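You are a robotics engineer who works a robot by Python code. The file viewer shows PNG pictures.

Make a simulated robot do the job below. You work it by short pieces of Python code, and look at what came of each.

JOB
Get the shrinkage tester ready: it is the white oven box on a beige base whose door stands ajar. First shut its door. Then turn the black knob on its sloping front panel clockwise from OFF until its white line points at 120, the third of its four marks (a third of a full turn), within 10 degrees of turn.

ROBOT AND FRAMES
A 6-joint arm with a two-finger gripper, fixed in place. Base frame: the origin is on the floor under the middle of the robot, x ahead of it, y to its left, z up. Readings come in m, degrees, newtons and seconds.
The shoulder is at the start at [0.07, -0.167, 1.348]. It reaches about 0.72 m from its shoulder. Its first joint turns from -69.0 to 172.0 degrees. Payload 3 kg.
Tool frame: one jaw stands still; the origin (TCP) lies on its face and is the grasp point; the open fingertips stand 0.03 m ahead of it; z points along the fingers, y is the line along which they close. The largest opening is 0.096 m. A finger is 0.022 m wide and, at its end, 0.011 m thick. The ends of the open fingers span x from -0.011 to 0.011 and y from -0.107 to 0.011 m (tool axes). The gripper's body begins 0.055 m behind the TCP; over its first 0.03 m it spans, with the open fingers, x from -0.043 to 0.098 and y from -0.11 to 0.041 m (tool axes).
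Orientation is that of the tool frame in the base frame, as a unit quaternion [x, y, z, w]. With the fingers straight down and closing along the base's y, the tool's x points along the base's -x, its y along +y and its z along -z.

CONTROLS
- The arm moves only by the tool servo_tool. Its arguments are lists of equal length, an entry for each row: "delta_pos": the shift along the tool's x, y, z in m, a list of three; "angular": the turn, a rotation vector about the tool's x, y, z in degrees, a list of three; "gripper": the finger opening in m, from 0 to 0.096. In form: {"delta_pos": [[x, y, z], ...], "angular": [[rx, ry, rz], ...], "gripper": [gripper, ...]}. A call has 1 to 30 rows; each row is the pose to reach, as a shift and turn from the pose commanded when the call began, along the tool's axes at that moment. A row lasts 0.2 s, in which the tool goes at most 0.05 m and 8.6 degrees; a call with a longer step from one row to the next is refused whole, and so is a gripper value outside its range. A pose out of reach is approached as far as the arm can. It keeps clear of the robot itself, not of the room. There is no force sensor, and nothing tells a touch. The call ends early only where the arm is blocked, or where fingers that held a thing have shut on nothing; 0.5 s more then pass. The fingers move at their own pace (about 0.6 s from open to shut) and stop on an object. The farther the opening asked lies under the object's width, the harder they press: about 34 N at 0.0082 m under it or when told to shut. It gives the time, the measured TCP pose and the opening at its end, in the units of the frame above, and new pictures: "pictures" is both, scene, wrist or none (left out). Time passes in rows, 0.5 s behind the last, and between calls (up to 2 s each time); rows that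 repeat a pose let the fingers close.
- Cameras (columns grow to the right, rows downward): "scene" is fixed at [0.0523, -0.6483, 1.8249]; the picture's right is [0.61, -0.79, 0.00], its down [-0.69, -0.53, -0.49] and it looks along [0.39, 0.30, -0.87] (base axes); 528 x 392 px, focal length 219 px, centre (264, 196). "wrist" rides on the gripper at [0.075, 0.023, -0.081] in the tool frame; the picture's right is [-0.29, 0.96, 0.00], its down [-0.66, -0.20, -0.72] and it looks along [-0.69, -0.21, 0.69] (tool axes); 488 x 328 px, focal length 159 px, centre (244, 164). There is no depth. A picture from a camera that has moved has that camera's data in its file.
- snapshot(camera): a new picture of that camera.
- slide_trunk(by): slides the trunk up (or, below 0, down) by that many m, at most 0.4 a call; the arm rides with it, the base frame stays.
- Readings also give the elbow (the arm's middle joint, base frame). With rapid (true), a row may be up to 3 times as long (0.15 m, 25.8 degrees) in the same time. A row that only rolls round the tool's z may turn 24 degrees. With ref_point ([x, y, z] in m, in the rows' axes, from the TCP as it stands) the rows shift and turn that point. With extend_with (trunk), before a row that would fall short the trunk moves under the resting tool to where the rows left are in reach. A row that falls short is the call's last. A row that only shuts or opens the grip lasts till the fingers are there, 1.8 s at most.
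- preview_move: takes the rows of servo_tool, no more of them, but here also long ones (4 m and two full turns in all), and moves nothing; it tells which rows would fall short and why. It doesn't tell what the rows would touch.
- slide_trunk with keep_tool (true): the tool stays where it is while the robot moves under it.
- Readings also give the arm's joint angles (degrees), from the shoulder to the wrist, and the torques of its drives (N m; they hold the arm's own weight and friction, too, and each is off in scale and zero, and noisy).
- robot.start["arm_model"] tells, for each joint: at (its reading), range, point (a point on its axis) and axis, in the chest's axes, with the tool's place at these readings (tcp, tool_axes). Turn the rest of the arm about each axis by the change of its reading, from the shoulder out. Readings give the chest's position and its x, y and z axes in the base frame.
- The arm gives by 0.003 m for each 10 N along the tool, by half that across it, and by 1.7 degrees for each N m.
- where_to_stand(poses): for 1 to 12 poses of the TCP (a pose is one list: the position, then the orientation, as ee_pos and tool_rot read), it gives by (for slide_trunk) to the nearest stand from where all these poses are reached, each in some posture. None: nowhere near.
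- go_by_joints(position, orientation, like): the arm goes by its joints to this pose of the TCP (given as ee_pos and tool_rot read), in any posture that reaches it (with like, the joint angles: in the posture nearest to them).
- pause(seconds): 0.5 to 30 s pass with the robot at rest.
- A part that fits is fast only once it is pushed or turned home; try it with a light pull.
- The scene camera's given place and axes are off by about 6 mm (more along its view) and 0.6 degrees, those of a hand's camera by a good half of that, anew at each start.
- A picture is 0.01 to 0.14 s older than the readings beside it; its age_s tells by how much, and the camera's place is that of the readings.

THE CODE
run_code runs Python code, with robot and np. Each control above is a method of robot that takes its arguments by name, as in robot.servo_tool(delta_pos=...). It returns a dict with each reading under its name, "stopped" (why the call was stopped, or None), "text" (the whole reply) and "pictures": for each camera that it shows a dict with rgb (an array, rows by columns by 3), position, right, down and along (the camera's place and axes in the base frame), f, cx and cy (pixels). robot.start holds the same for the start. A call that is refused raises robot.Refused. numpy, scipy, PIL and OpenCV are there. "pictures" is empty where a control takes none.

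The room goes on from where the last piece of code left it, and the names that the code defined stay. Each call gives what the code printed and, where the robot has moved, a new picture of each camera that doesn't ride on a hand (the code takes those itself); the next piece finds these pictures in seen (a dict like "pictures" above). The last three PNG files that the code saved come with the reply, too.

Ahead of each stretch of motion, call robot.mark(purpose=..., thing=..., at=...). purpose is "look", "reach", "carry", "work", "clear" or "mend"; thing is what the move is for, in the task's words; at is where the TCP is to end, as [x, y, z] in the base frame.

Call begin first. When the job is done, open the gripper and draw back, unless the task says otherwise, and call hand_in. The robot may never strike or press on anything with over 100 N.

Request:
begin()

```text
The code runs in /workdir/runs/start0.
time_s: 0.0
ee_pos: [0.354, -0.2704, 1.3258]
tool_rot: [0.0, 1.0, 0.001, 0.0]
finger_gap: 0.0961
joint angles: [-1.0, 138.0, 0.0, 102.2, -42.8, 79.9, -171.7]
joint torques: [6.01, 8.3, 0.27, -4.71, 0.45, 0.03, -0.09]
elbow: [0.1051, -0.3437, 1.5444]
trunk travel left (down, up): [-0.926, 0.014]
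chest position: [0.0005, -0.0028, 1.3489]
chest axes: [[1.0, 0.0, -0.0002], [0.0, 1.0, 0.0023], [0.0002, -0.0023, 1.0]]
at 0 s; pictures: scene
```

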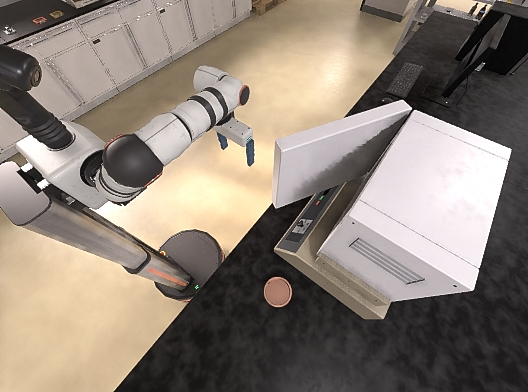

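```python
from PIL import Image
import json
print({k:v for k,v in robot.start.items() if k not in('pictures',)})
s=robot.snapshot(camera='scene'); w=robot.snapshot(camera='wrist')
S=s['pictures']['scene']; W=w['pictures']['wrist']
for P in (S,W): print({k:v for k,v in P.items() if k!='rgb'})
def save(P,name,box=None,k=3):
    im=Image.fromarray(np.asarray(P['rgb']).astype(np.uint8))
    if box: im=im.crop(box)
    im=im.resize((int(im.width*k),int(im.height*k)),Image.BICUBIC); im.save(name)
save(S,'s.png',(240,70,528,340),4)
save(W,'w.png',None,2.5)
```

```text
{'stopped': None, 'text': 'time_s: 0.0\nee_pos: [0.354, -0.2704, 1.3258]\ntool_rot: [0.0, 1.0, 0.001, 0.0]\nfinger_gap: 0.0961\njoint angles: [-1.0, 138.0, 0.0, 102.2, -42.8, 79.9, -171.7]\njoint torques: [6.01, 8.3, 0.27, -4.71, 0.45, 0.03, -0.09]\nelbow: [0.1051, -0.3437, 1.5444]\ntrunk travel left (down, up): [-0.926, 0.014]\nchest position: [0.0005, -0.0028, 1.3489]\nchest axes: [[1.0, 0.0, -0.0002], [0.0, 1.0, 0.0023], [0.0002, -0.0023, 1.0]]', 'time_s': 0.0, 'ee_pos': [0.354, -0.2704, 1.3258], 'tool_rot': [0.0, 1.0, 0.001, 0.0], 'finger_gap': 0.0961, 'joint angles': [-1.0, 138.0, 0.0, 102.2, -42.8, 79.9, -171.7], 'joint torques': [6.01, 8.3, 0.27, -4.71, 0.45, 0.03, -0.09], 'elbow': [0.1051, -0.3437, 1.5444], 'trunk travel left (down, up)': [-0.926, 0.014], 'chest position': [0.0005, -0.0028, 1.3489], 'chest axes': [[1.0, 0.0, -0.0002], [0.0, 1.0, 0.0023], [0.0002, -0.0023, 1.0]], 'arm_model': {'at': [-1.02, 138.02, 0.0, 102.24, -42.84, 79.93, -171.71], 'range': [[-66.0, 170.0], [-23.0, 147.0], [0.0, 0.0], [2.0, 144.0], [-164.0, 164.0], [-115.0, 115.0], [-172.0, 172.0]], 'point': [[0.0697, -0.0996, 0.0002], [0.0697, -0.1638, 0.0004], [0.0707, -0.2164, 0.059], [0.1007, -0.339, 0.1954], [0.1884, -0.3451, 0.2007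], [0.3534, -0.2636, 0.1694], [0.3534, -0.2638, 0.1144]], 'axis': [[0.0, -1.0, 0.0023], [-0.9998, 0.0, 0.0176], [0.0, 0.0, 0.0], [0.0118, 0.7449, 0.667], [0.9743, 0.1414, -0.1751], [-0.1442, 0.9895, -0.0034], [0.0002, -0.0034, -1.0]], 'slides': [False, False, False, False, False, False, False], 'tcp': [0.3534, -0.2643, -0.0206], 'tool_axes': [[-1.0, 0.0, -0.0002], [0.0, 1.0, -0.0034], [0.0002, -0.0034, -1.0]]}}
{'position': array([ 0.0523, -0.6483,  1.8249]), 'right': array([ 0.6086, -0.7935,  0.    ]), 'down': array([-0.6932, -0.5316, -0.4867]), 'along': array([ 0.3862,  0.2962, -0.8736]), 'f': 218.6, 'cx': 264.0, 'cy': 196.0, 'age_s': 0.085}
{'position': array([ 0.2789, -0.2468,  1.4081]), 'right': array([0.2937, 0.9559, 0.001 ]), 'down': array([ 0.6604, -0.2036,  0.7227]), 'along': array([ 0.6911, -0.2117, -0.6912]), 'f': 159.3, 'cx': 244.0, 'cy': 164.0, 'age_s': 0.041}
at 0 s; pictures: s.png, w.png
```

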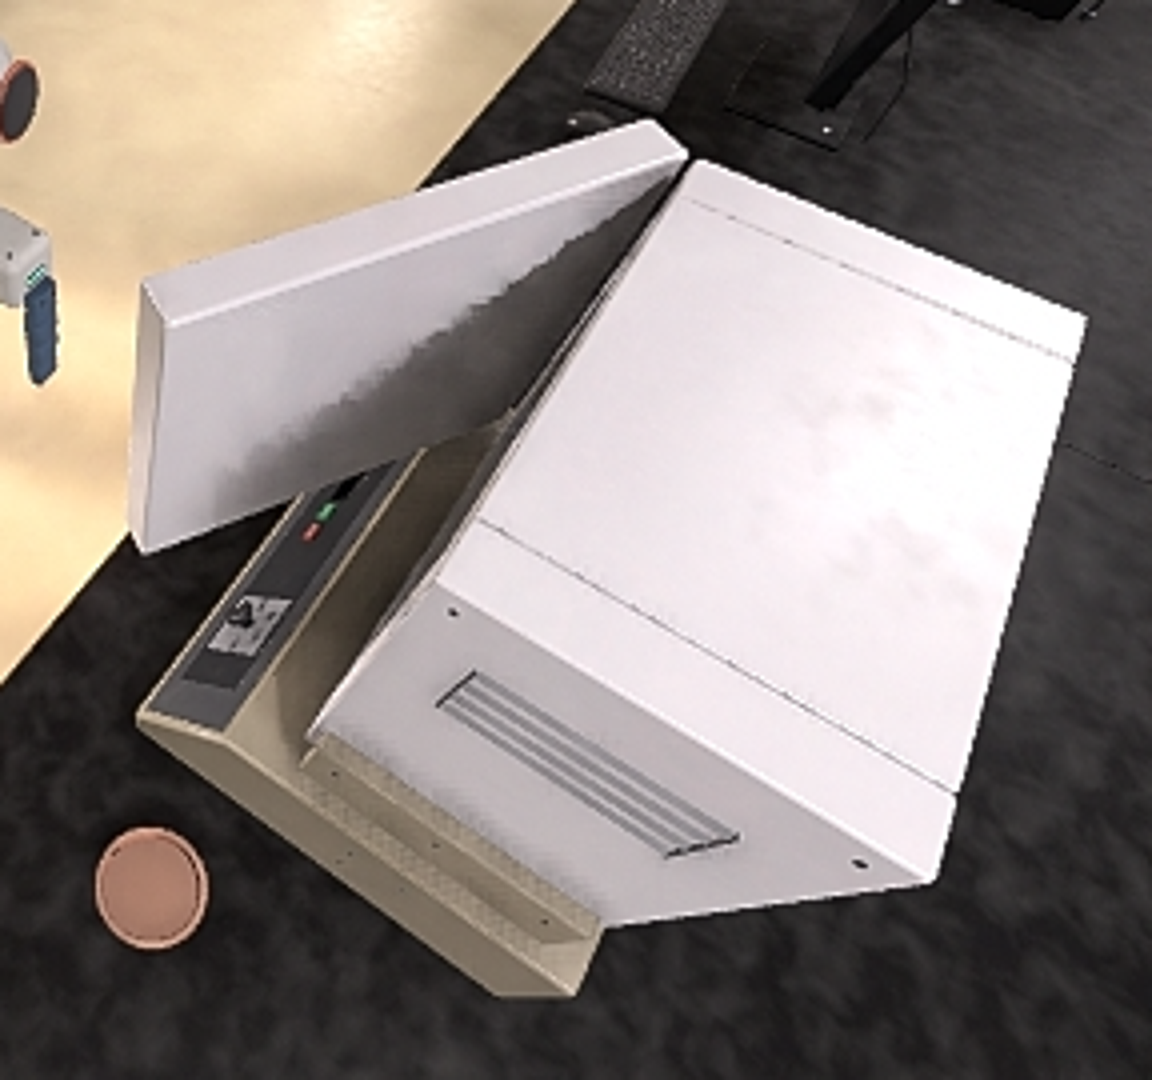

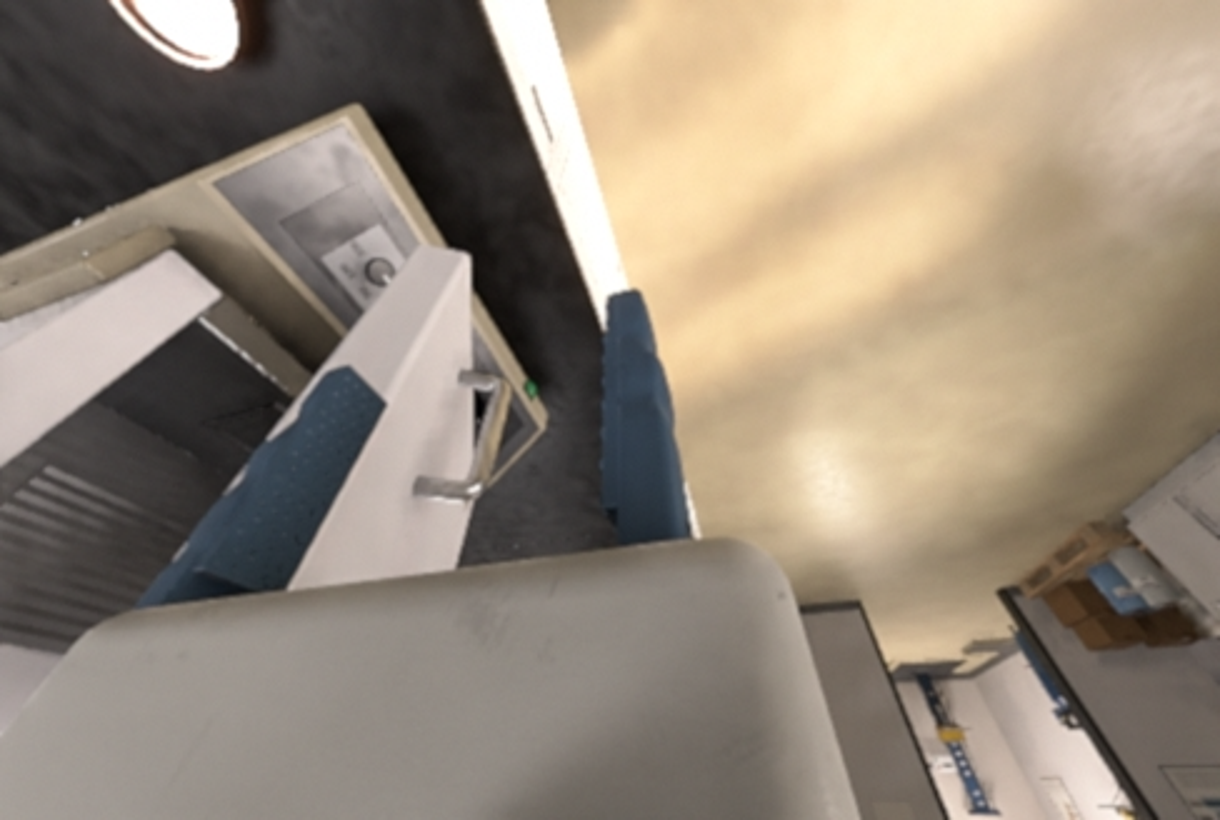

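```python
def ray(P,u,v):
    d=np.array(P['along'])+np.array(P['right'])*(u-P['cx'])/P['f']+np.array(P['down'])*(v-P['cy'])/P['f']
    return np.array(P['position']),d/np.linalg.norm(d)
def tri(*rs):
    A=np.zeros((3,3));b=np.zeros(3)
    for o,d in rs:
        M=np.eye(3)-np.outer(d,d);A+=M;b+=M@o
    p=np.linalg.solve(A,b)
    return p,[round(float(np.linalg.norm(np.cross(p-o,d))),4) for o,d in rs]
def proj(P,p):
    q=np.array(p)-P['position'];z=q@P['along']
    return np.array([P['cx']+P['f']*(q@P['right'])/z,P['cy']+P['f']*(q@P['down'])/z])
def onz(P,u,v,z):
    o,d=ray(P,u,v);return o+d*(z-o[2])/d[2]
np.set_printoptions(precision=4,suppress=True)
S0,W0=S,W
sc=lambda u,v:(240+u/4,70+v/4); wc=lambda u,v:(u/2.5,v/2.5)
pts={'base corner':((138,712),(357,104)),'door bot inner':((143,553),(420,246)),'door bot outer':((130,532),(470,253)),'panel top':((227,730),(213,181)),'panel bot':((150,710),(345,123)),'oven bot':((310,735),(170,250)),'knob':((240,612),(378,270)),'plate a':((255,657),(320,257)),'plate b':((208,648),(380,224))}
for k,(a,b) in pts.items(): print(k,*tri(ray(S,*sc(*a)),ray(W,*wc(*b))))
save(S,'s.png',(265,180,345,260),12)
save(W,'w.png',(70,30,230,210),6)
```

```text
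base corner [ 0.2828 -0.5226  0.8937] [0.0055, 0.0055]
door bot inner [ 0.3787 -0.4565  1.0525] [0.0005, 0.0005]
door bot outer [ 0.4021 -0.4265  1.0306] [0.0033, 0.0033]
panel top [ 0.2887 -0.6153  1.0204] [0.0036, 0.0036]
panel bot [ 0.2898 -0.5348  0.9123] [0.0031, 0.0031]
oven bot [ 0.3192 -0.6771  1.0535] [0.0039, 0.0039]
knob [ 0.4096 -0.5584  0.9866] [0.0024, 0.0024]
plate a [ 0.3745 -0.5974  0.999 ] [0.0013, 0.0013]
plate b [ 0.3756 -0.5493  0.9428] [0.0004, 0.0004]
at 0 s; pictures: s.png, w.png
```

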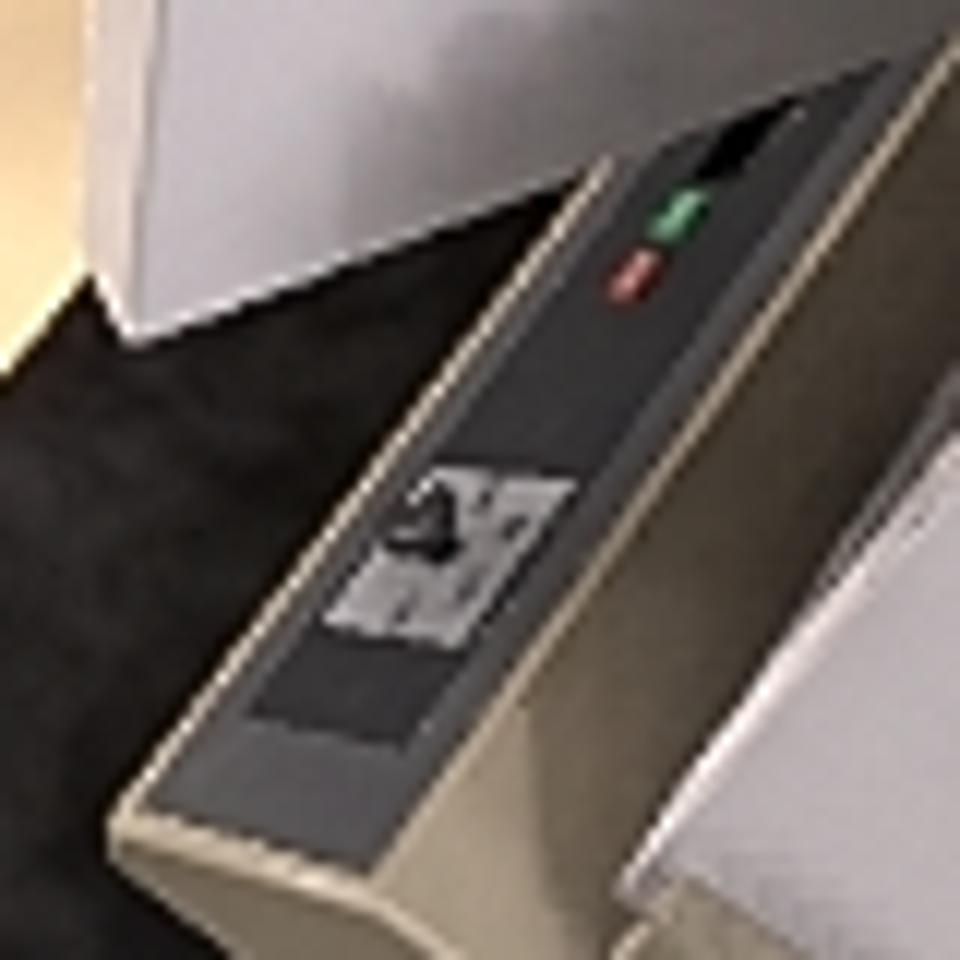

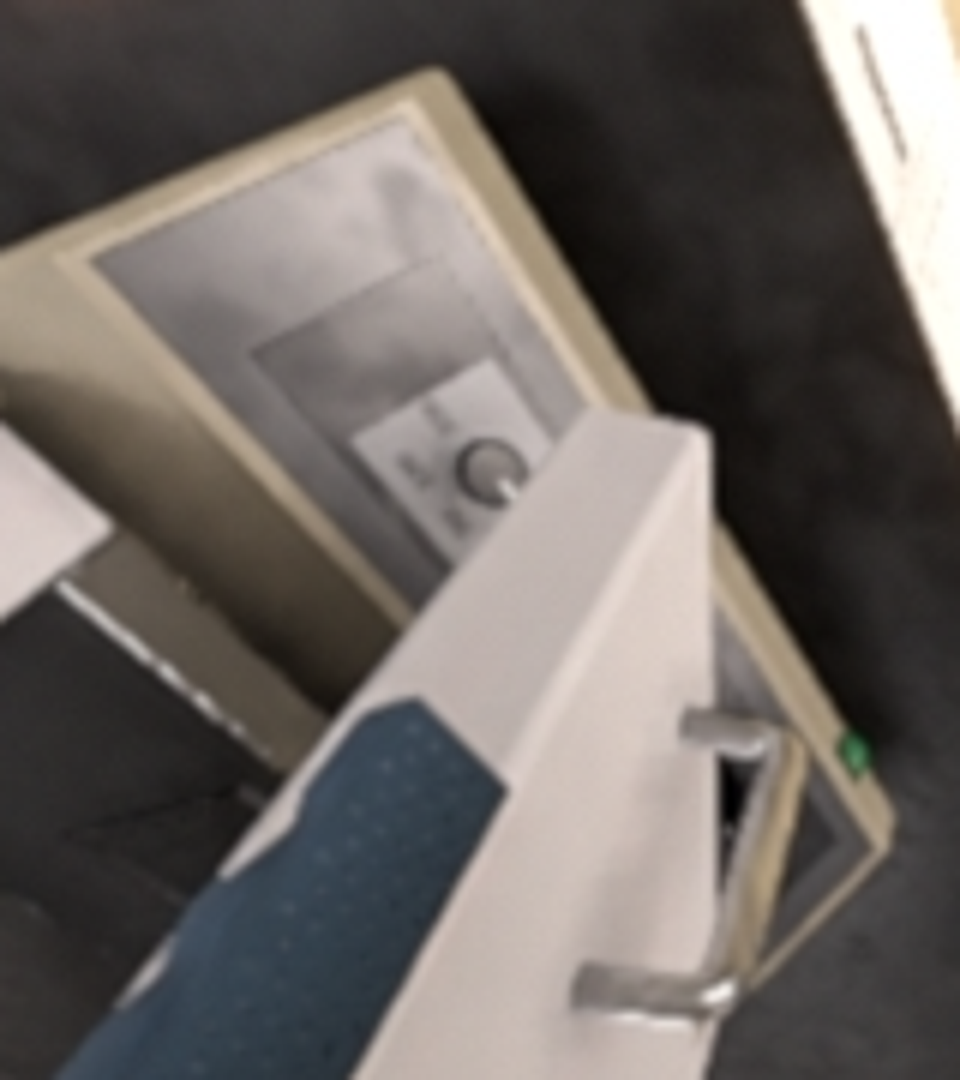

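```python
sc2=lambda u,v:(265+u/12,180+v/12); wc2=lambda u,v:(70+u/6,30+v/6)
pts={'door bot inner':((135,345),(590,405)),'door bot outer':((88,272),(708,425)),'panel top':((365,872),(90,262)),'panel bot':((140,808),(403,120)),'in top':((405,750),(250,352)),'in bot':((245,713),(440,255)),'plate a':((460,648),(352,438)),'plate b':((322,620),(492,358)),'oven bot':((618,890),(-5,420))}
T={}
for k,(a,b) in pts.items():
    T[k]=tri(ray(S,*sc2(*a)),ray(W,*wc2(*b))); print(k,*T[k])
for z in (1.28,1.30,1.32,1.34,1.36,1.38):
    print(z,[onz(S,*sc(*p),z)[:2] for p in [(168,325),(145,283),(688,155),(653,118),(697,160),(437,581),(1087,318),(935,881)]])
save(S,'s.png',(260,90,430,220),7)
```

```text
door bot inner [ 0.3795 -0.4579  1.0471] [0.0003, 0.0003]
door bot outer [ 0.4015 -0.4255  1.0322] [0.0026, 0.0026]
panel top [ 0.2874 -0.6127  1.0244] [0.0003, 0.0003]
panel bot [ 0.2885 -0.5331  0.9193] [0.001, 0.001]
in top [ 0.3322 -0.6004  1.0067] [0.001, 0.001]
in bot [ 0.3335 -0.5448  0.9367] [0.0009, 0.0009]
plate a [ 0.3748 -0.5956  0.9993] [0.0007, 0.0007]
plate b [ 0.3755 -0.5481  0.9449] [0.0005, 0.0005]
oven bot [ 0.3183 -0.6755  1.0518] [0.002, 0.002]
1.28 [array([ 0.4594, -0.4091]), array([ 0.4846, -0.368 ]), array([ 0.9145, -0.6714]), array([ 0.9456, -0.6273]), array([ 0.9128, -0.6803]), array([ 0.3867, -0.684 ]), array([ 0.918, -0.995]), array([ 0.3899, -0.9975])]
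1.3 [array([ 0.4444, -0.4179]), array([ 0.4687, -0.3783]), array([ 0.8828, -0.6706]), array([ 0.9128, -0.6281]), array([ 0.8812, -0.6791]), array([ 0.3745, -0.6827]), array([ 0.8862, -0.9823]), array([ 0.3775, -0.9847])]
1.32 [array([ 0.4295, -0.4267]), array([ 0.4529, -0.3886]), array([ 0.8512, -0.6697]), array([ 0.88  , -0.6288]), array([ 0.8496, -0.6779]), array([ 0.3622, -0.6814]), array([ 0.8544, -0.9696]), array([ 0.3651, -0.9719])]
1.34 [array([ 0.4146, -0.4355]), array([ 0.437 , -0.3989]), array([ 0.8196, -0.6689]), array([ 0.8472, -0.6296]), array([ 0.8181, -0.6768]), array([ 0.3499, -0.6801]), array([ 0.8227, -0.9569]), array([ 0.3527, -0.9591])]
1.36 [array([ 0.3996, -0.4443]), array([ 0.4211, -0.4092]), array([ 0.7879, -0.668 ]), array([ 0.8144, -0.6304]), array([ 0.7865, -0.6756]), array([ 0.3376, -0.6788]), array([ 0.7909, -0.9441]), array([ 0.3403, -0.9463])]
1.38 [array([ 0.3847, -0.453 ]), array([ 0.4053, -0.4194]), array([ 0.7563, -0.6672]), array([ 0.7816, -0.6311]), array([ 0.7549, -0.6744]), array([ 0.3254, -0.6775]), array([ 0.7591, -0.9314]), array([ 0.328 , -0.9334])]
at 0 s; pictures: s.png
```

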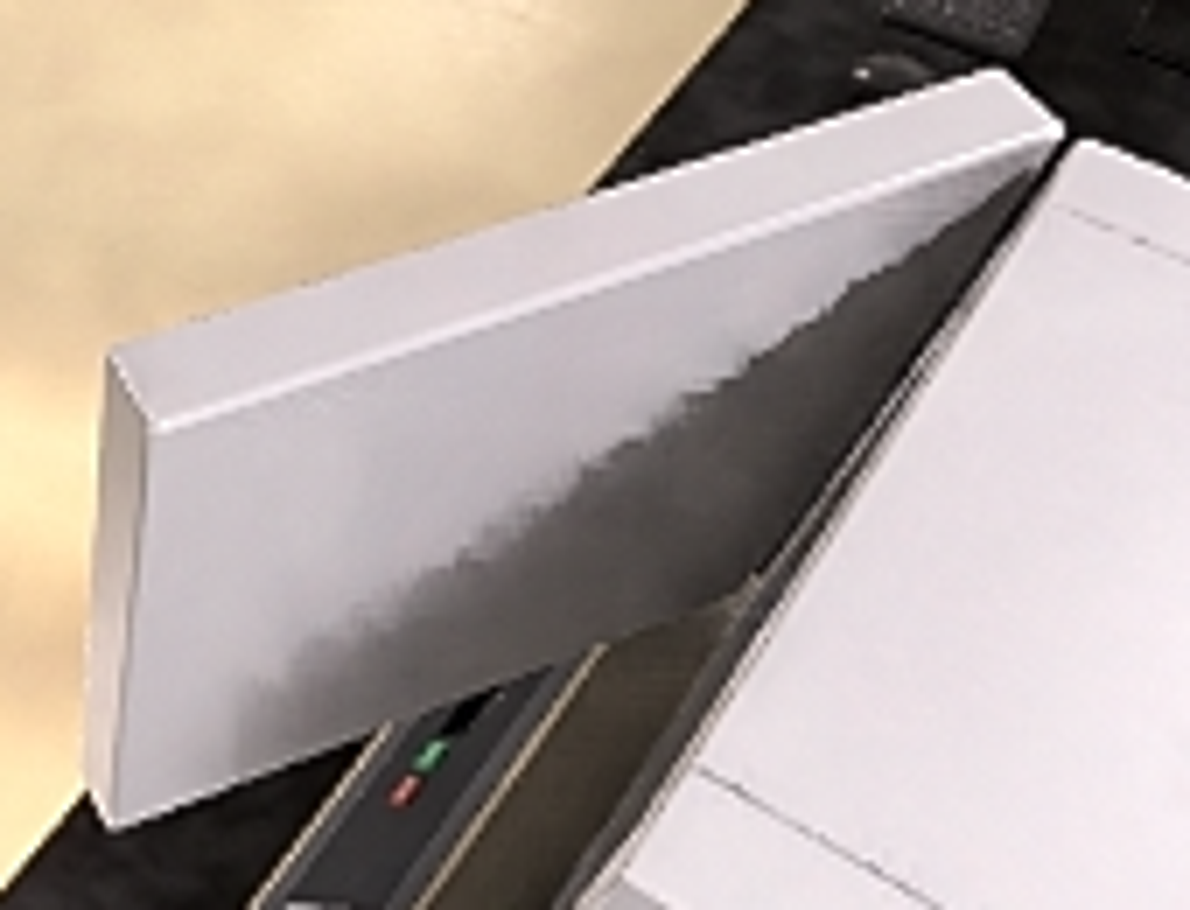

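```python
from scipy.spatial.transform import Rotation as R, Slerp
from scipy.optimize import least_squares
sc3=lambda u,v:(260+u/7,90+v/7)
zt=1.388
for n,p in dict(fo=(108,352),fi=(155,430),ho=(1002,67),hi=(1066,130),oven=(1080,140)).items(): print(n,onz(S,*sc3(*p),zt))
def onplane(P,u,v,p0,n):
    o,d=ray(P,u,v);return o+d*((np.array(p0)-o)@n)/(d@n)
a=np.radians(29.7); nd=np.array([np.sin(a),np.cos(a),0]); ud=np.array([-np.cos(a),np.sin(a),0])
p0=np.array([0.399,-0.4235,1.2])
for p in [(683,725),(575,985)]:
    h=onplane(W,*wc2(*p),p0,nd);print('post',h,(h-p0)@ud)
    
print('outer corner from wrist',onz(W,*wc2(708,425),1.047),onz(W,*wc2(590,405),1.047), onz(W,*wc2(717,800),1.047), onz(W,*wc(458,567),1.047))
AM=robot.start['arm_model']
def fk(q,chest=None):
    chest=np.array([0.0005,-0.0028,1.3489]) if chest is None else np.array(chest)
    Rm=np.eye(3);t=np.zeros(3);pts=[]
    for i in range(7):
        p=np.array(AM['point'][i]);ax=np.array(AM['axis'][i]);pts.append(Rm@p+t)
        if np.linalg.norm(ax)==0: continue
        r=R.from_rotvec(ax/np.linalg.norm(ax)*np.radians(q[i]-AM['at'][i])).as_matrix()
        t=Rm@(p-r@p)+t;Rm=Rm@r
    C=np.array(robot.start['chest axes']).T
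    return C@(Rm@np.array(AM['tcp'])+t)+chest, C@Rm@np.array(AM['tool_axes']).T, [C@p+chest for p in pts]
def ik(p,Rt,q0,chest=None):
    idx=[0,1,3,4,5,6]
    def f(x):
        q=np.zeros(7);q[idx]=x;pp,rr,_=fk(q,chest)
        return np.r_[(pp-p)*100,R.from_matrix(rr.T@Rt).as_rotvec()*20]
    r=least_squares(f,np.array(q0)[idx]);q=np.zeros(7);q[idx]=r.x
    return q,r.cost
def ori(pitch,yaw,roll):
    # pitch: tilt from straight down toward -y ; yaw about base z ; roll about tool z
    R0=np.diag([-1.,1,-1])
    return R.from_euler('z',yaw,degrees=True).as_matrix()@R.from_euler('x',-pitch,degrees=True).as_matrix()@R0@R.from_euler('z',roll,degrees=True).as_matrix()
q0=robot.start['joint angles']
print(ori(53,0,0))
for name,p,o in [('knob',[0.41,-0.545,0.99],(53,0,0)),('door0',[0.49,-0.42,1.3],(40,0,0)),('door1',[0.43,-0.61,1.3],(53,0,0)),('door1b',[0.43,-0.61,1.2],(53,0,0))]:
    q,c=ik(np.array(p),ori(*o),q0);print(name,q.round(0),round(c,4),fk(q)[2][3],fk(q)[2][5])
```

```text
fo [ 0.3989 -0.4209  1.388 ]
fi [ 0.3784 -0.4572  1.388 ]
ho [ 0.768  -0.6313  1.388 ]
hi [ 0.7449 -0.6673  1.388 ]
oven [ 0.7423 -0.674   1.388 ]
post [ 0.5009 -0.4816  1.0907] -0.11734629152649781
post [ 0.4953 -0.4784  1.2294] -0.1108887508994698
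outer corner from wrist [ 0.3992 -0.4192  1.047 ] [ 0.3792 -0.4579  1.047 ] [ 0.5845 -0.5264  1.047 ] [ 1.0242 -0.83    1.047 ]
[[-1.      0.      0.    ]
 [ 0.      0.6018 -0.7986]
 [ 0.     -0.7986 -0.6018]]
knob [  17.   42.    0.   68. -192.   78. -189.] 0.0 [ 0.153  -0.343   1.1708] [ 0.41   -0.3932  1.1043]
door0 [ -38.  154.    0.   64.  -62.   72. -180.] 0.0 [ 0.2372 -0.2806  1.5187] [ 0.49   -0.2978  1.4455]
door1 [ -35.  132.    0.   54.  -91.   64. -189.] 0.0 [ 0.1932 -0.3622  1.4766] [ 0.43   -0.4582  1.4143]
door1b [ -49.  131.    0.   56.  -92.   55. -176.] 0.0 [ 0.2187 -0.3649  1.4402] [ 0.43   -0.4582  1.3143]
at 0 s; pictures: none, as the robot has not moved
```

```python
ch0=np.array(robot.start['chest position'])
for roll in (20,40):
  for dz in (0,-0.05):
    q=q0
    for name,p,o in [('pre',[0.455,-0.39,1.33],(55,0,roll)),('door0',[0.454,-0.42,1.33],(55,0,roll)),('door.5',[0.41,-0.51,1.33],(55,0,roll)),('door1',[0.385,-0.60,1.33],(55,0,roll))]:
        q,c=ik(np.array(p),ori(*o),q,ch0+[0,0,dz]);print(roll,dz,name,q.round(0),round(c,4),fk(q,ch0+[0,0,dz])[2][3])
qd=q
for dz in (0,-0.1,-0.15,-0.2,-0.25,-0.3,-0.35):
    for name,p,o in [('preknob',[0.41,-0.47,1.045],(53,0,20)),('knob',[0.41,-0.545,0.99],(53,0,20))]:
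        q,c=ik(np.array(p),ori(*o),qd,ch0+[0,0,dz]);print(dz,name,q.round(0),round(c,4),fk(q,ch0+[0,0,dz])[2][3])
poses=[list(np.r_[[0.41,-0.545,0.99],R.from_matrix(ori(53,0,r)).as_quat()]) for r in (20,80,140)]
print(robot.where_to_stand(poses=poses))
```

```text
20 0 pre [ -30.  163.    0.   81.  -74.   76. -144.] 0.0 [ 0.218  -0.2454  1.553 ]
20 0 door0 [ -30.  158.    0.   79.  -78.   76. -146.] 0.0 [ 0.2138 -0.2668  1.5464]
20 0 door.5 [ -19.  138.    0.   81.  -97.   78. -153.] 0.0 [ 0.1612 -0.3424  1.5235]
20 0 door1 [ -14.  124.    0.   71. -108.   75. -166.] 0.0 [ 0.1324 -0.3849  1.4836]
20 -0.05 pre [ -25.  163.    0.   76.  -71.   80. -152.] 0.0 [ 0.2028 -0.2415  1.5145]
20 -0.05 door0 [ -25.  159.    0.   74.  -75.   79. -154.] 0.0 [ 0.2    -0.2617  1.5082]
20 -0.05 door.5 [ -16.  141.    0.   76.  -93.   80. -161.] 0.0 [ 0.1525 -0.3318  1.4876]
20 -0.05 door1 [ -12.  128.    0.   66. -103.   77. -174.] 0.0 [ 0.1323 -0.3722  1.4524]
40 0 pre [ -30.  163.    0.   81.  -74.   76. -124.] 0.0 [ 0.218  -0.2454  1.553 ]
40 0 door0 [ -30.  158.    0.   79.  -78.   76. -126.] 0.0 [ 0.2138 -0.2668  1.5464]
40 0 door.5 [ -19.  138.    0.   81.  -97.   78. -133.] 0.0 [ 0.1612 -0.3424  1.5235]
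40 0 door1 [ -14.  124.    0.   71. -108.   75. -146.] 0.0 [ 0.1324 -0.3849  1.4836]
40 -0.05 pre [ -25.  163.    0.   76.  -71.   80. -132.] 0.0 [ 0.2028 -0.2415  1.5145]
40 -0.05 door0 [ -25.  159.    0.   74.  -75.   79. -134.] 0.0 [ 0.2001 -0.2617  1.5081]
40 -0.05 door.5 [ -16.  141.    0.   76.  -93.   80. -141.] 0.0 [ 0.1525 -0.3318  1.4876]
40 -0.05 door1 [ -12.  128.    0.   66. -103.   77. -154.] 0.0 [ 0.1323 -0.3722  1.4524]
0 preknob [  13.   41.    0.   92. -193.   99. -171.] 0.0 [ 0.1406 -0.3386  1.1615]
0 knob [  17.   42.    0.   68. -192.   78. -169.] 0.0 [ 0.1531 -0.343   1.1708]
-0.1 preknob [ -49.  144.    0.   87.  -98.   62. -121.] 0.0 [ 0.2494 -0.3198  1.3677]
-0.1 knob [ -63.  138.    0.   69.  -99.   52. -127.] 0.0 [ 0.2567 -0.3424  1.3121]
-0.15 preknob [ -39.  142.    0.   89.  -97.   68. -128.] 0.0 [ 0.2216 -0.3282  1.3426]
-0.15 knob [ -51.  134.    0.   74. -102.   58. -133.] 0.0 [ 0.2302 -0.3545  1.2925]
-0.2 preknob [ -30.  141.    0.   90.  -96.   72. -135.] 0.0 [ 0.1962 -0.3315  1.312 ]
-0.2 knob [ -40.  132.    0.   77. -103.   64. -139.] 0.0 [ 0.2035 -0.3629  1.2647]
-0.25 preknob [ -23.  142.    0.   88.  -93.   76. -143.] 0.0 [ 0.1756 -0.3291  1.2782]
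-0.25 knob [ -31.  131.    0.   78. -102.   69. -147.] 0.0 [ 0.1814 -0.3658  1.2317]
-0.3 preknob [ -18.  144.    0.   85.  -90.   80. -151.] 0.0 [ 0.1605 -0.3217  1.2425]
-0.3 knob [ -24.  132.    0.   77. -100.   73. -154.] 0.0 [ 0.1657 -0.3629  1.1973]
-0.35 preknob [ -14.  147.    0.   79.  -86.   82. -160.] 0.0 [ 0.151  -0.3106  1.2048]
-0.35 knob [ -19.  134.    0.   73.  -97.   76. -161.] 0.0 [ 0.1564 -0.3549  1.1627]
{'stopped': None, 'text': 'by: -0.1', 'by': -0.1, 'pictures': {}}
at 0 s; pictures: scene
```

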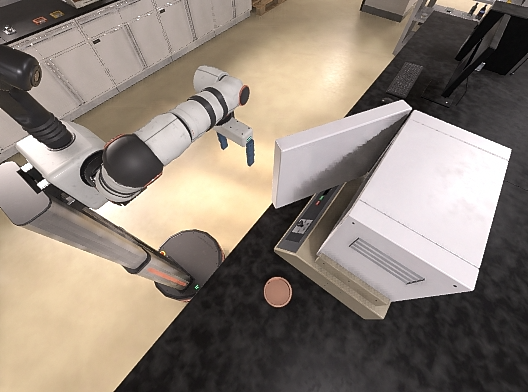

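```python
H=np.array([0.745,-0.6675,0]);TH=0.0425
def doorpt(ang,r,z,off=0):
    a=np.radians(ang);return H+np.array([-np.cos(a),np.sin(a),0])*r+np.array([np.sin(a),np.cos(a),0])*(TH+off)+[0,0,z]
tipc=np.array([[x,y,0.03] for x in(-.011,.011) for y in(-.011,.011)])
body=np.array([[x,y,z] for x in np.linspace(-.043,.098,8) for y in np.linspace(-.11,.041,16) for z in(-.055,-.085)])
def pushpose(ang,pitch,yaw,roll,off=0,r=0.375,z=1.335):
    Rt=ori(pitch,yaw,roll);a=np.radians(ang);n=np.array([np.sin(a),np.cos(a),0])
    c=doorpt(ang,r,z,off);p=c-Rt@[0,0,0.03]
    p=p-n*min((tipc@Rt.T+p-c)@n)
    return p,Rt
def bodyclear(p,Rt,ang):
    a=np.radians(ang);n=np.array([np.sin(a),np.cos(a),0]);B=body@Rt.T+p
    return np.maximum((B-doorpt(ang,0.3,0))@n,B[:,2]-1.388).min()
for pitch in(25,30,35,40,45):
  for yaw in (0,-15,-30):
    o=[]
    for ang in (34,30):
        p,Rt=pushpose(ang,pitch,yaw,10);q,c=ik(p,Rt,q0);o.append(q.round(0))
    print(pitch,yaw,*o,round(bodyclear(p,Rt,30),3))
for pitch in(35,45,53):
  for yaw in (0,-10):
    for ang in(15,0):
        p,Rt=pushpose(ang,pitch,yaw,25);q,c=ik(p,Rt,q0);print(ang,pitch,yaw,q.round(0),round(bodyclear(p,Rt,ang),3))
```

```text
25 0 [ -28.  151.    0.   60.  -50.   83. -182.] [ -24.  147.    0.   63.  -54.   83. -183.] 0.017
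25 -15 [ -35.  153.    0.   50.  -47.   91. -173.] [ -31.  149.    0.   53.  -51.   90. -173.] 0.025
25 -30 [ -44.  154.    0.   36.  -44.  100. -165.] [ -39.  151.    0.   41.  -47.   98. -165.] 0.032
30 0 [ -27.  153.    0.   63.  -54.   81. -179.] [ -24.  149.    0.   66.  -58.   81. -179.] 0.015
30 -15 [ -35.  155.    0.   52.  -50.   90. -170.] [ -31.  151.    0.   56.  -54.   89. -170.] 0.024
30 -30 [ -45.  156.    0.   36.  -47.  101. -164.] [ -41.  153.    0.   41.  -50.   99. -164.] 0.033
35 0 [ -27.  155.    0.   67.  -57.   80. -175.] [ -23.  151.    0.   70.  -62.   80. -175.] 0.012
35 -15 [ -36.  157.    0.   54.  -53.   90. -168.] [ -32.  153.    0.   58.  -57.   89. -168.] 0.024
35 -30 [ -46.  158.    0.   36.  -50.  101. -163.] [ -42.  155.    0.   42.  -53.   99. -162.] 0.035
40 0 [ -27.  157.    0.   69.  -61.   79. -171.] [ -24.  153.    0.   73.  -66.   79. -171.] 0.013
40 -15 [ -36.  159.    0.   55.  -57.   89. -165.] [ -33.  155.    0.   60.  -61.   88. -165.] 0.026
40 -30 [ -48.  160.    0.   36.  -53.  102. -162.] [ -44.  157.    0.   42.  -56.  100. -161.] 0.036
45 0 [ -28.  159.    0.   72.  -64.   78. -167.] [ -24.  155.    0.   76.  -69.   78. -167.] 0.013
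45 -15 [ -37.  161.    0.   57.  -60.   89. -163.] [ -34.  157.    0.   61.  -64.   88. -162.] 0.026
45 -30 [ -50.  162.    0.   36.  -56.  103. -161.] [ -45.  159.    0.   42.  -59.  100. -160.] 0.039
15 35 0 [ -12.  134.    0.   70.  -79.   83. -168.] 0.024
0 35 0 [ -13.  125.    0.   54.  -85.   81. -184.] 0.035
15 35 -10 [ -19.  138.    0.   64.  -74.   86. -162.] 0.032
0 35 -10 [ -22.  129.    0.   46.  -79.   84. -178.] 0.033
15 45 0 [ -12.  136.    0.   78.  -88.   82. -158.] 0.023
0 45 0 [  -8.  123.    0.   66.  -99.   80. -174.] 0.039
15 45 -10 [ -20.  140.    0.   70.  -82.   85. -153.] 0.035
0 45 -10 [ -19.  129.    0.   57.  -91.   82. -168.] 0.039
15 53 0 [ -13.  137.    0.   84.  -95.   82. -151.] 0.023
0 53 0 [  -6.  122.    0.   74. -109.   81. -166.] 0.043
15 53 -10 [ -22.  143.    0.   75.  -88.   85. -147.] 0.037
0 53 -10 [ -19.  130.    0.   64.  -99.   82. -160.] 0.041
at 0 s; pictures: none, as the robot has not moved
```

```python
for pitch in(15,20,25,30):
  for yaw in (0,10,20):
    o=[]
    for ang in (34,30):
        p,Rt=pushpose(ang,pitch,yaw,30+yaw,r=0.385);q,c=ik(p,Rt,q0);o.append(q.round(0))
    print(pitch,yaw,*o,round(bodyclear(p,Rt,30),3),p)
save(S,'s.png',(180,55,300,185),8)
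```

```text
15 0 [ -27.  147.    0.   57.  -44.   87. -167.] [ -23.  142.    0.   59.  -48.   87. -168.] 0.019 [ 0.4383 -0.421   1.364 ]
15 10 [ -24.  145.    0.   60.  -45.   84. -166.] [ -21.  141.    0.   62.  -50.   85. -167.] 0.017 [ 0.437  -0.4211  1.364 ]
15 20 [ -22.  144.    0.   63.  -46.   82. -165.] [ -18.  139.    0.   64.  -51.   83. -166.] 0.013 [ 0.4357 -0.4213  1.364 ]
20 0 [ -26.  148.    0.   61.  -47.   85. -164.] [ -22.  144.    0.   63.  -52.   85. -165.] 0.016 [ 0.4382 -0.4186  1.3632]
20 10 [ -22.  147.    0.   65.  -49.   81. -162.] [ -19.  142.    0.   67.  -54.   82. -163.] 0.012 [ 0.4365 -0.4186  1.3632]
20 20 [ -19.  145.    0.   68.  -50.   78. -160.] [ -15.  140.    0.   70.  -56.   80. -161.] 0.008 [ 0.4348 -0.419   1.3632]
25 0 [ -25.  150.    0.   64.  -51.   83. -160.] [ -21.  146.    0.   66.  -56.   83. -161.] 0.014 [ 0.4382 -0.4163  1.3622]
25 10 [ -21.  148.    0.   69.  -53.   79. -158.] [ -17.  144.    0.   71.  -58.   80. -159.] 0.007 [ 0.4361 -0.4163  1.3622]
25 20 [ -17.  146.    0.   73.  -55.   75. -156.] [ -13.  141.    0.   75.  -60.   77. -157.] 0.001 [ 0.434  -0.4167  1.3622]
30 0 [ -25.  152.    0.   67.  -55.   81. -157.] [ -21.  148.    0.   70.  -60.   82. -157.] 0.013 [ 0.4381 -0.4141  1.361 ]
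30 10 [ -20.  150.    0.   73.  -57.   76. -153.] [ -16.  145.    0.   75.  -62.   77. -154.] 0.004 [ 0.4357 -0.414   1.361 ]
30 20 [ -16.  147.    0.   78.  -60.   72. -151.] [ -11.  142.    0.   80.  -65.   74. -152.] -0.004 [ 0.4333 -0.4145  1.361 ]
at 0 s; pictures: s.png
```

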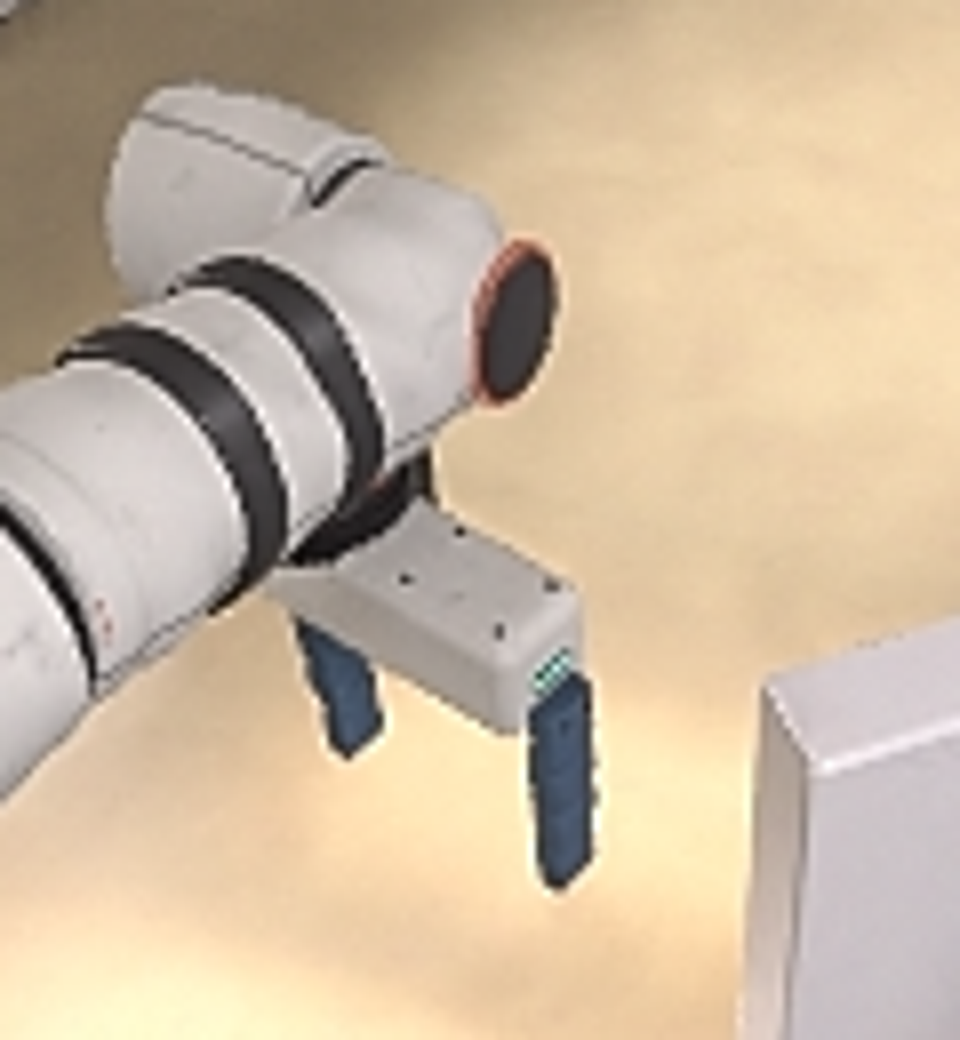

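```python
cmd=[np.array(robot.start['ee_pos']),R.from_quat(robot.start['tool_rot']).as_matrix()]
def rows(path,grip):
    p0,R0=cmd
    g=list(grip) if hasattr(grip,'__len__') else [grip]*len(path)
    return dict(delta_pos=[(R0.T@(p-p0)).tolist() for p,_ in path],angular=[np.degrees(R.from_matrix(R0.T@r).as_rotvec()).tolist() for _,r in path],gripper=[float(x) for x in g])
def go(path,grip,pictures='both',**kw):
    r=robot.servo_tool(**rows(path,grip),pictures=pictures,**kw)
    cmd[0],cmd[1]=path[-1][0].copy(),path[-1][1].copy()
    print(r['text']);print('stopped',r['stopped'],'err',np.array(r['ee_pos'])-cmd[0],np.degrees(R.from_matrix(cmd[1].T@R.from_quat(r['tool_rot']).as_matrix()).as_rotvec()))
    return r
pre,Rpre=pushpose(30,15,10,45,off=0.02,r=0.38,z=1.345)
path1=[]
n=9
sl=Slerp([0,1],R.from_matrix([cmd[1],Rpre]))
ctrl=pre+np.array([-0.015,0.055,0])
for i in range(1,n+1):
    t=i/n;s=t*t*(3-2*t)
    path1.append(((1-s)**2*cmd[0]+2*s*(1-s)*ctrl+s*s*pre,sl(s).as_matrix()))
def arc(ang,off=0):
    t=np.clip((30-ang)/26,0,1)
    return pushpose(ang,15+38*t,10*(1-t),45-15*t,off=off,r=0.38,z=1.345)
path2=[arc(30,0.012),arc(30,0.003)]+[arc(a) for a in (29,27.3,25,22.5,20,17.5,15,12.5,10,7.5,5.5,4)]
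q=q0
for (p,r) in path1+path2:
    q,c=ik(p,r,q);print(p,q.round(0),round(bodyclear(p,r,30),3))
print([round(bodyclear(*arc(a),a),3) for a in (30,25,20,15,10,5,0)])
print(robot.preview_move(**rows(path1+path2,0.0))['text'])
```

```text
[ 0.3596 -0.2759  1.329 ] [  -2.  138.    0.  100.  -43.   81. -172.] -0.004
[ 0.3738 -0.2903  1.3372] [  -4.  139.    0.   95.  -43.   81. -172.] 0.004
[ 0.3923 -0.3104  1.3475] [  -8.  141.    0.   88.  -43.   82. -172.] 0.014
[ 0.4111 -0.333   1.3576] [ -12.  143.    0.   80.  -42.   83. -171.] 0.022
[ 0.4273 -0.3555  1.3656] [ -16.  144.    0.   73.  -43.   84. -169.] 0.028
[ 0.4392 -0.3755  1.3707] [ -19.  145.    0.   66.  -43.   85. -167.] 0.029
[ 0.4467 -0.3915  1.3732] [ -22.  145.    0.   62.  -44.   86. -165.] 0.029
[ 0.4505 -0.402   1.3739] [ -23.  145.    0.   59.  -45.   86. -163.] 0.027
[ 0.4516 -0.4058  1.374 ] [ -24.  145.    0.   58.  -45.   86. -162.] 0.027
[ 0.4476 -0.4127  1.374 ] [ -23.  144.    0.   58.  -46.   86. -163.] 0.027
[ 0.4431 -0.4205  1.374 ] [ -22.  143.    0.   58.  -47.   86. -164.] 0.025
[ 0.4374 -0.4276  1.3738] [ -21.  142.    0.   60.  -50.   86. -163.] 0.021
[ 0.4306 -0.4355  1.3734] [ -19.  141.    0.   62.  -54.   85. -163.] 0.018
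[ 0.4219 -0.4466  1.3728] [ -16.  139.    0.   65.  -59.   84. -161.] 0.01
[ 0.413  -0.4591  1.372 ] [ -13.  138.    0.   68.  -65.   84. -160.] 0.002
[ 0.4048 -0.4722  1.3711] [ -11.  136.    0.   71.  -71.   83. -159.] -0.004
[ 0.3972 -0.4857  1.3701] [  -9.  134.    0.   73.  -77.   83. -159.] -0.014
[ 0.3904 -0.4997  1.369 ] [  -7.  132.    0.   75.  -83.   83. -158.] -0.025
[ 0.3844 -0.5141  1.3678] [  -6.  131.    0.   76.  -89.   83. -158.] -0.034
[ 0.379  -0.5289  1.3665] [  -5.  129.    0.   77.  -94.   84. -157.] -0.044
[ 0.3745 -0.5441  1.3651] [  -4.  127.    0.   78. -100.   84. -157.] -0.05
[ 0.3715 -0.5565  1.364 ] [  -4.  126.    0.   78. -104.   84. -158.] -0.056
[ 0.3695 -0.5659  1.3631] [  -4.  125.    0.   78. -108.   84. -158.] -0.059
[np.float64(0.025), np.float64(0.022), np.float64(0.02), np.float64(0.024), np.float64(0.032), np.float64(0.04), np.float64(0.047)]
every row is in reach
at 0 s; pictures: scene
```

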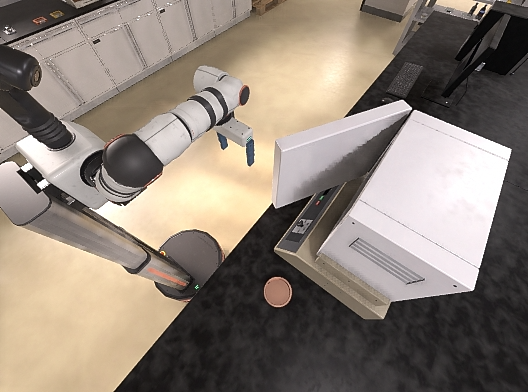

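```python
robot.mark(purpose='reach',thing='door of the shrinkage tester',at=pre.tolist())
r1=go(path1,0.0)
S1,W1=r1['pictures']['scene'],r1['pictures']['wrist']
save(S1,'s.png',(220,50,440,260),5);save(W1,'w.png',None,2.5)
```

```text
time_s: 2.8
ee_pos: [0.4523, -0.4042, 1.3751]
tool_rot: [0.298, 0.945, -0.118, 0.061]
finger_gap: 0.0
joint angles: [-23.4, 145.6, 0.0, 59.1, -45.0, 85.8, -161.7]
joint torques: [8.97, 9.14, 0.21, -5.76, 0.24, 0.0, -0.12]
elbow: [0.1791, -0.3147, 1.5359]
joints allow a turn about the tool's z of: [330.0, -10.0]
trunk travel left (down, up): [-0.926, 0.014]
chest position: [0.0012, -0.0035, 1.348]
chest axes: [[1.0, 0.0, -0.0007], [0.0, 1.0, 0.0024], [0.0007, -0.0024, 1.0]]
stopped None err [0.0007 0.0016 0.0011] [ 0.2224 -0.1606 -0.001 ]
at 3 s; pictures: scene, s.png, w.png
```

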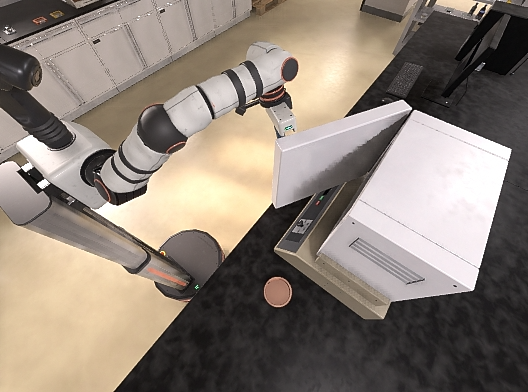

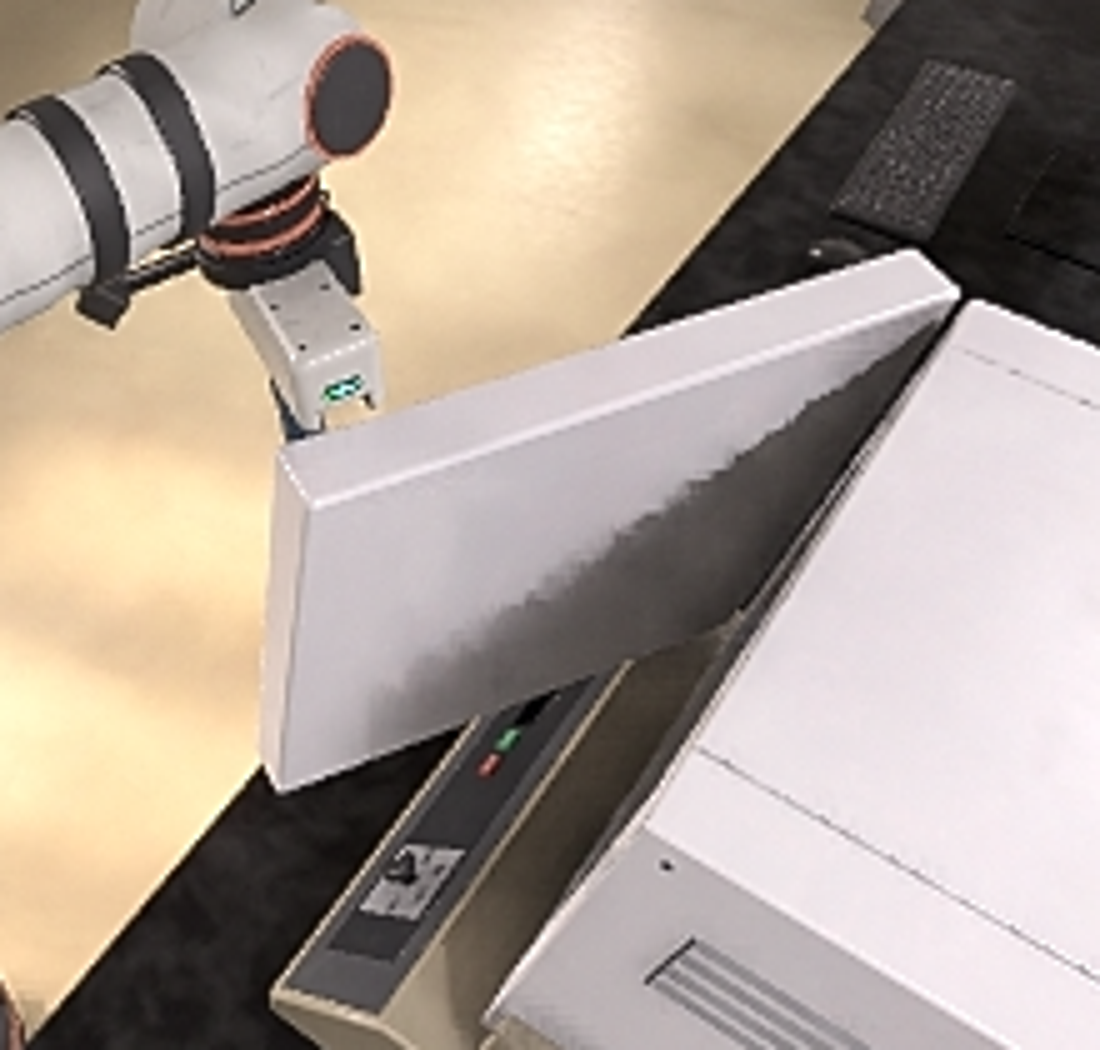

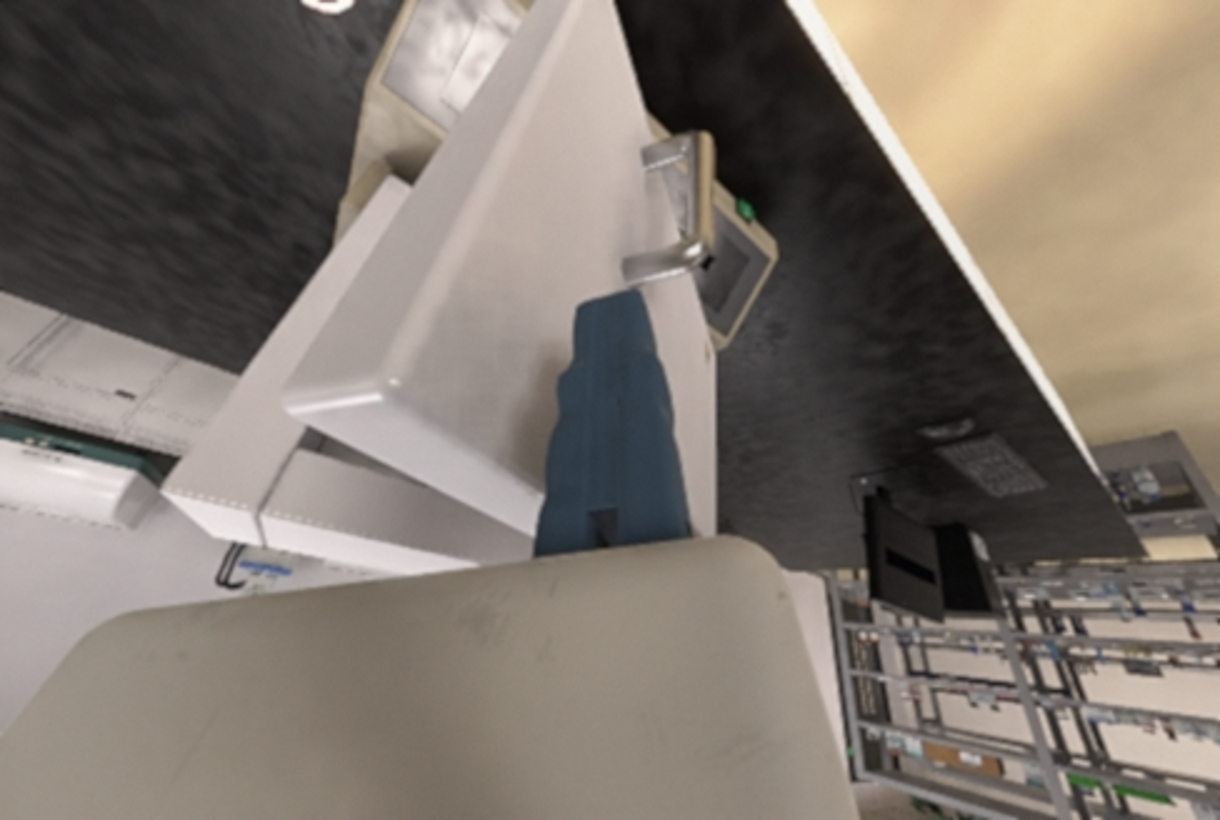

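```python
print('door top outer',*tri(ray(S0,*sc3(108,352)),ray(W1,*wc(388,392))))
print('door top inner',*tri(ray(S0,*sc3(155,430)),ray(W1,*wc(283,409))))
print('oven top',*tri(ray(S0,*sc(437,581)),ray(W1,*wc(161,492))))
print('oven bot',*tri(ray(S0,*sc2(618,890)),ray(W0,*wc2(-5,420)),ray(W1,*wc(391,175))))
print('post lo',*tri(ray(W0,*wc2(683,725)),ray(W1,*wc(643,158))))
print('post hi',*tri(ray(W0,*wc2(575,985)),ray(W1,*wc(624,270))))
print('bar hi',*tri(ray(W0,*wc2(722,995)),ray(W1,*wc(695,251))))
print('bar lo',*tri(ray(W0,*wc2(785,740)),ray(W1,*wc(700,140))))
```

```text
door top outer [ 0.4005 -0.4211  1.3886] [0.0016, 0.0016]
door top inner [ 0.3796 -0.4575  1.3886] [0.0014, 0.0014]
oven top [ 0.319  -0.6767  1.3898] [0.0003, 0.0003]
oven bot [ 0.3196 -0.676   1.0498] [0.0014, 0.0031, 0.0018]
post lo [ 0.4906 -0.4694  1.106 ] [0.001, 0.001]
post hi [ 0.4896 -0.4705  1.2343] [0.0014, 0.0014]
bar hi [ 0.5136 -0.4326  1.2308] [0.0003, 0.0003]
bar lo [ 0.5154 -0.4347  1.101 ] [0.0021, 0.0021]
at 3 s; pictures: none, as the robot has not moved
```

```python
robot.mark(purpose='work',thing='door of the shrinkage tester',at=arc(0)[0].tolist())
path2=[arc(30,0.014),arc(30,0.005)]+[arc(a) for a in (29.3,27.6,25.4,23,20.5,18,15.5,13,10.5,8,6,4.3,3,2.3)]
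r2=go(path2,0.0)
S2,W2=r2['pictures']['scene'],r2['pictures']['wrist']
save(S2,'s.png',(220,70,440,280),5);save(W2,'w.png',None,2.5)
```

```text
time_s: 6.4
ee_pos: [0.3664, -0.5755, 1.3654]
tool_rot: [0.231, 0.865, -0.43, 0.114]
finger_gap: 0.0
joint angles: [-2.9, 123.8, 0.0, 77.8, -108.6, 84.4, -159.4]
joint torques: [6.56, 13.63, 0.21, -3.86, -0.41, -0.13, -0.19]
elbow: [0.1053, -0.3844, 1.4939]
joints allow a turn about the tool's z of: [330.0, -10.0]
trunk travel left (down, up): [-0.926, 0.014]
chest position: [0.0001, -0.0032, 1.3476]
chest axes: [[1.0, 0.0, -0.0003], [0.0, 1.0, 0.0029], [0.0003, -0.0029, 1.0]]
stopped None err [-0.001   0.0015  0.0023] [-0.095   0.15   -0.1371]
at 6 s; pictures: scene, s.png, w.png
```

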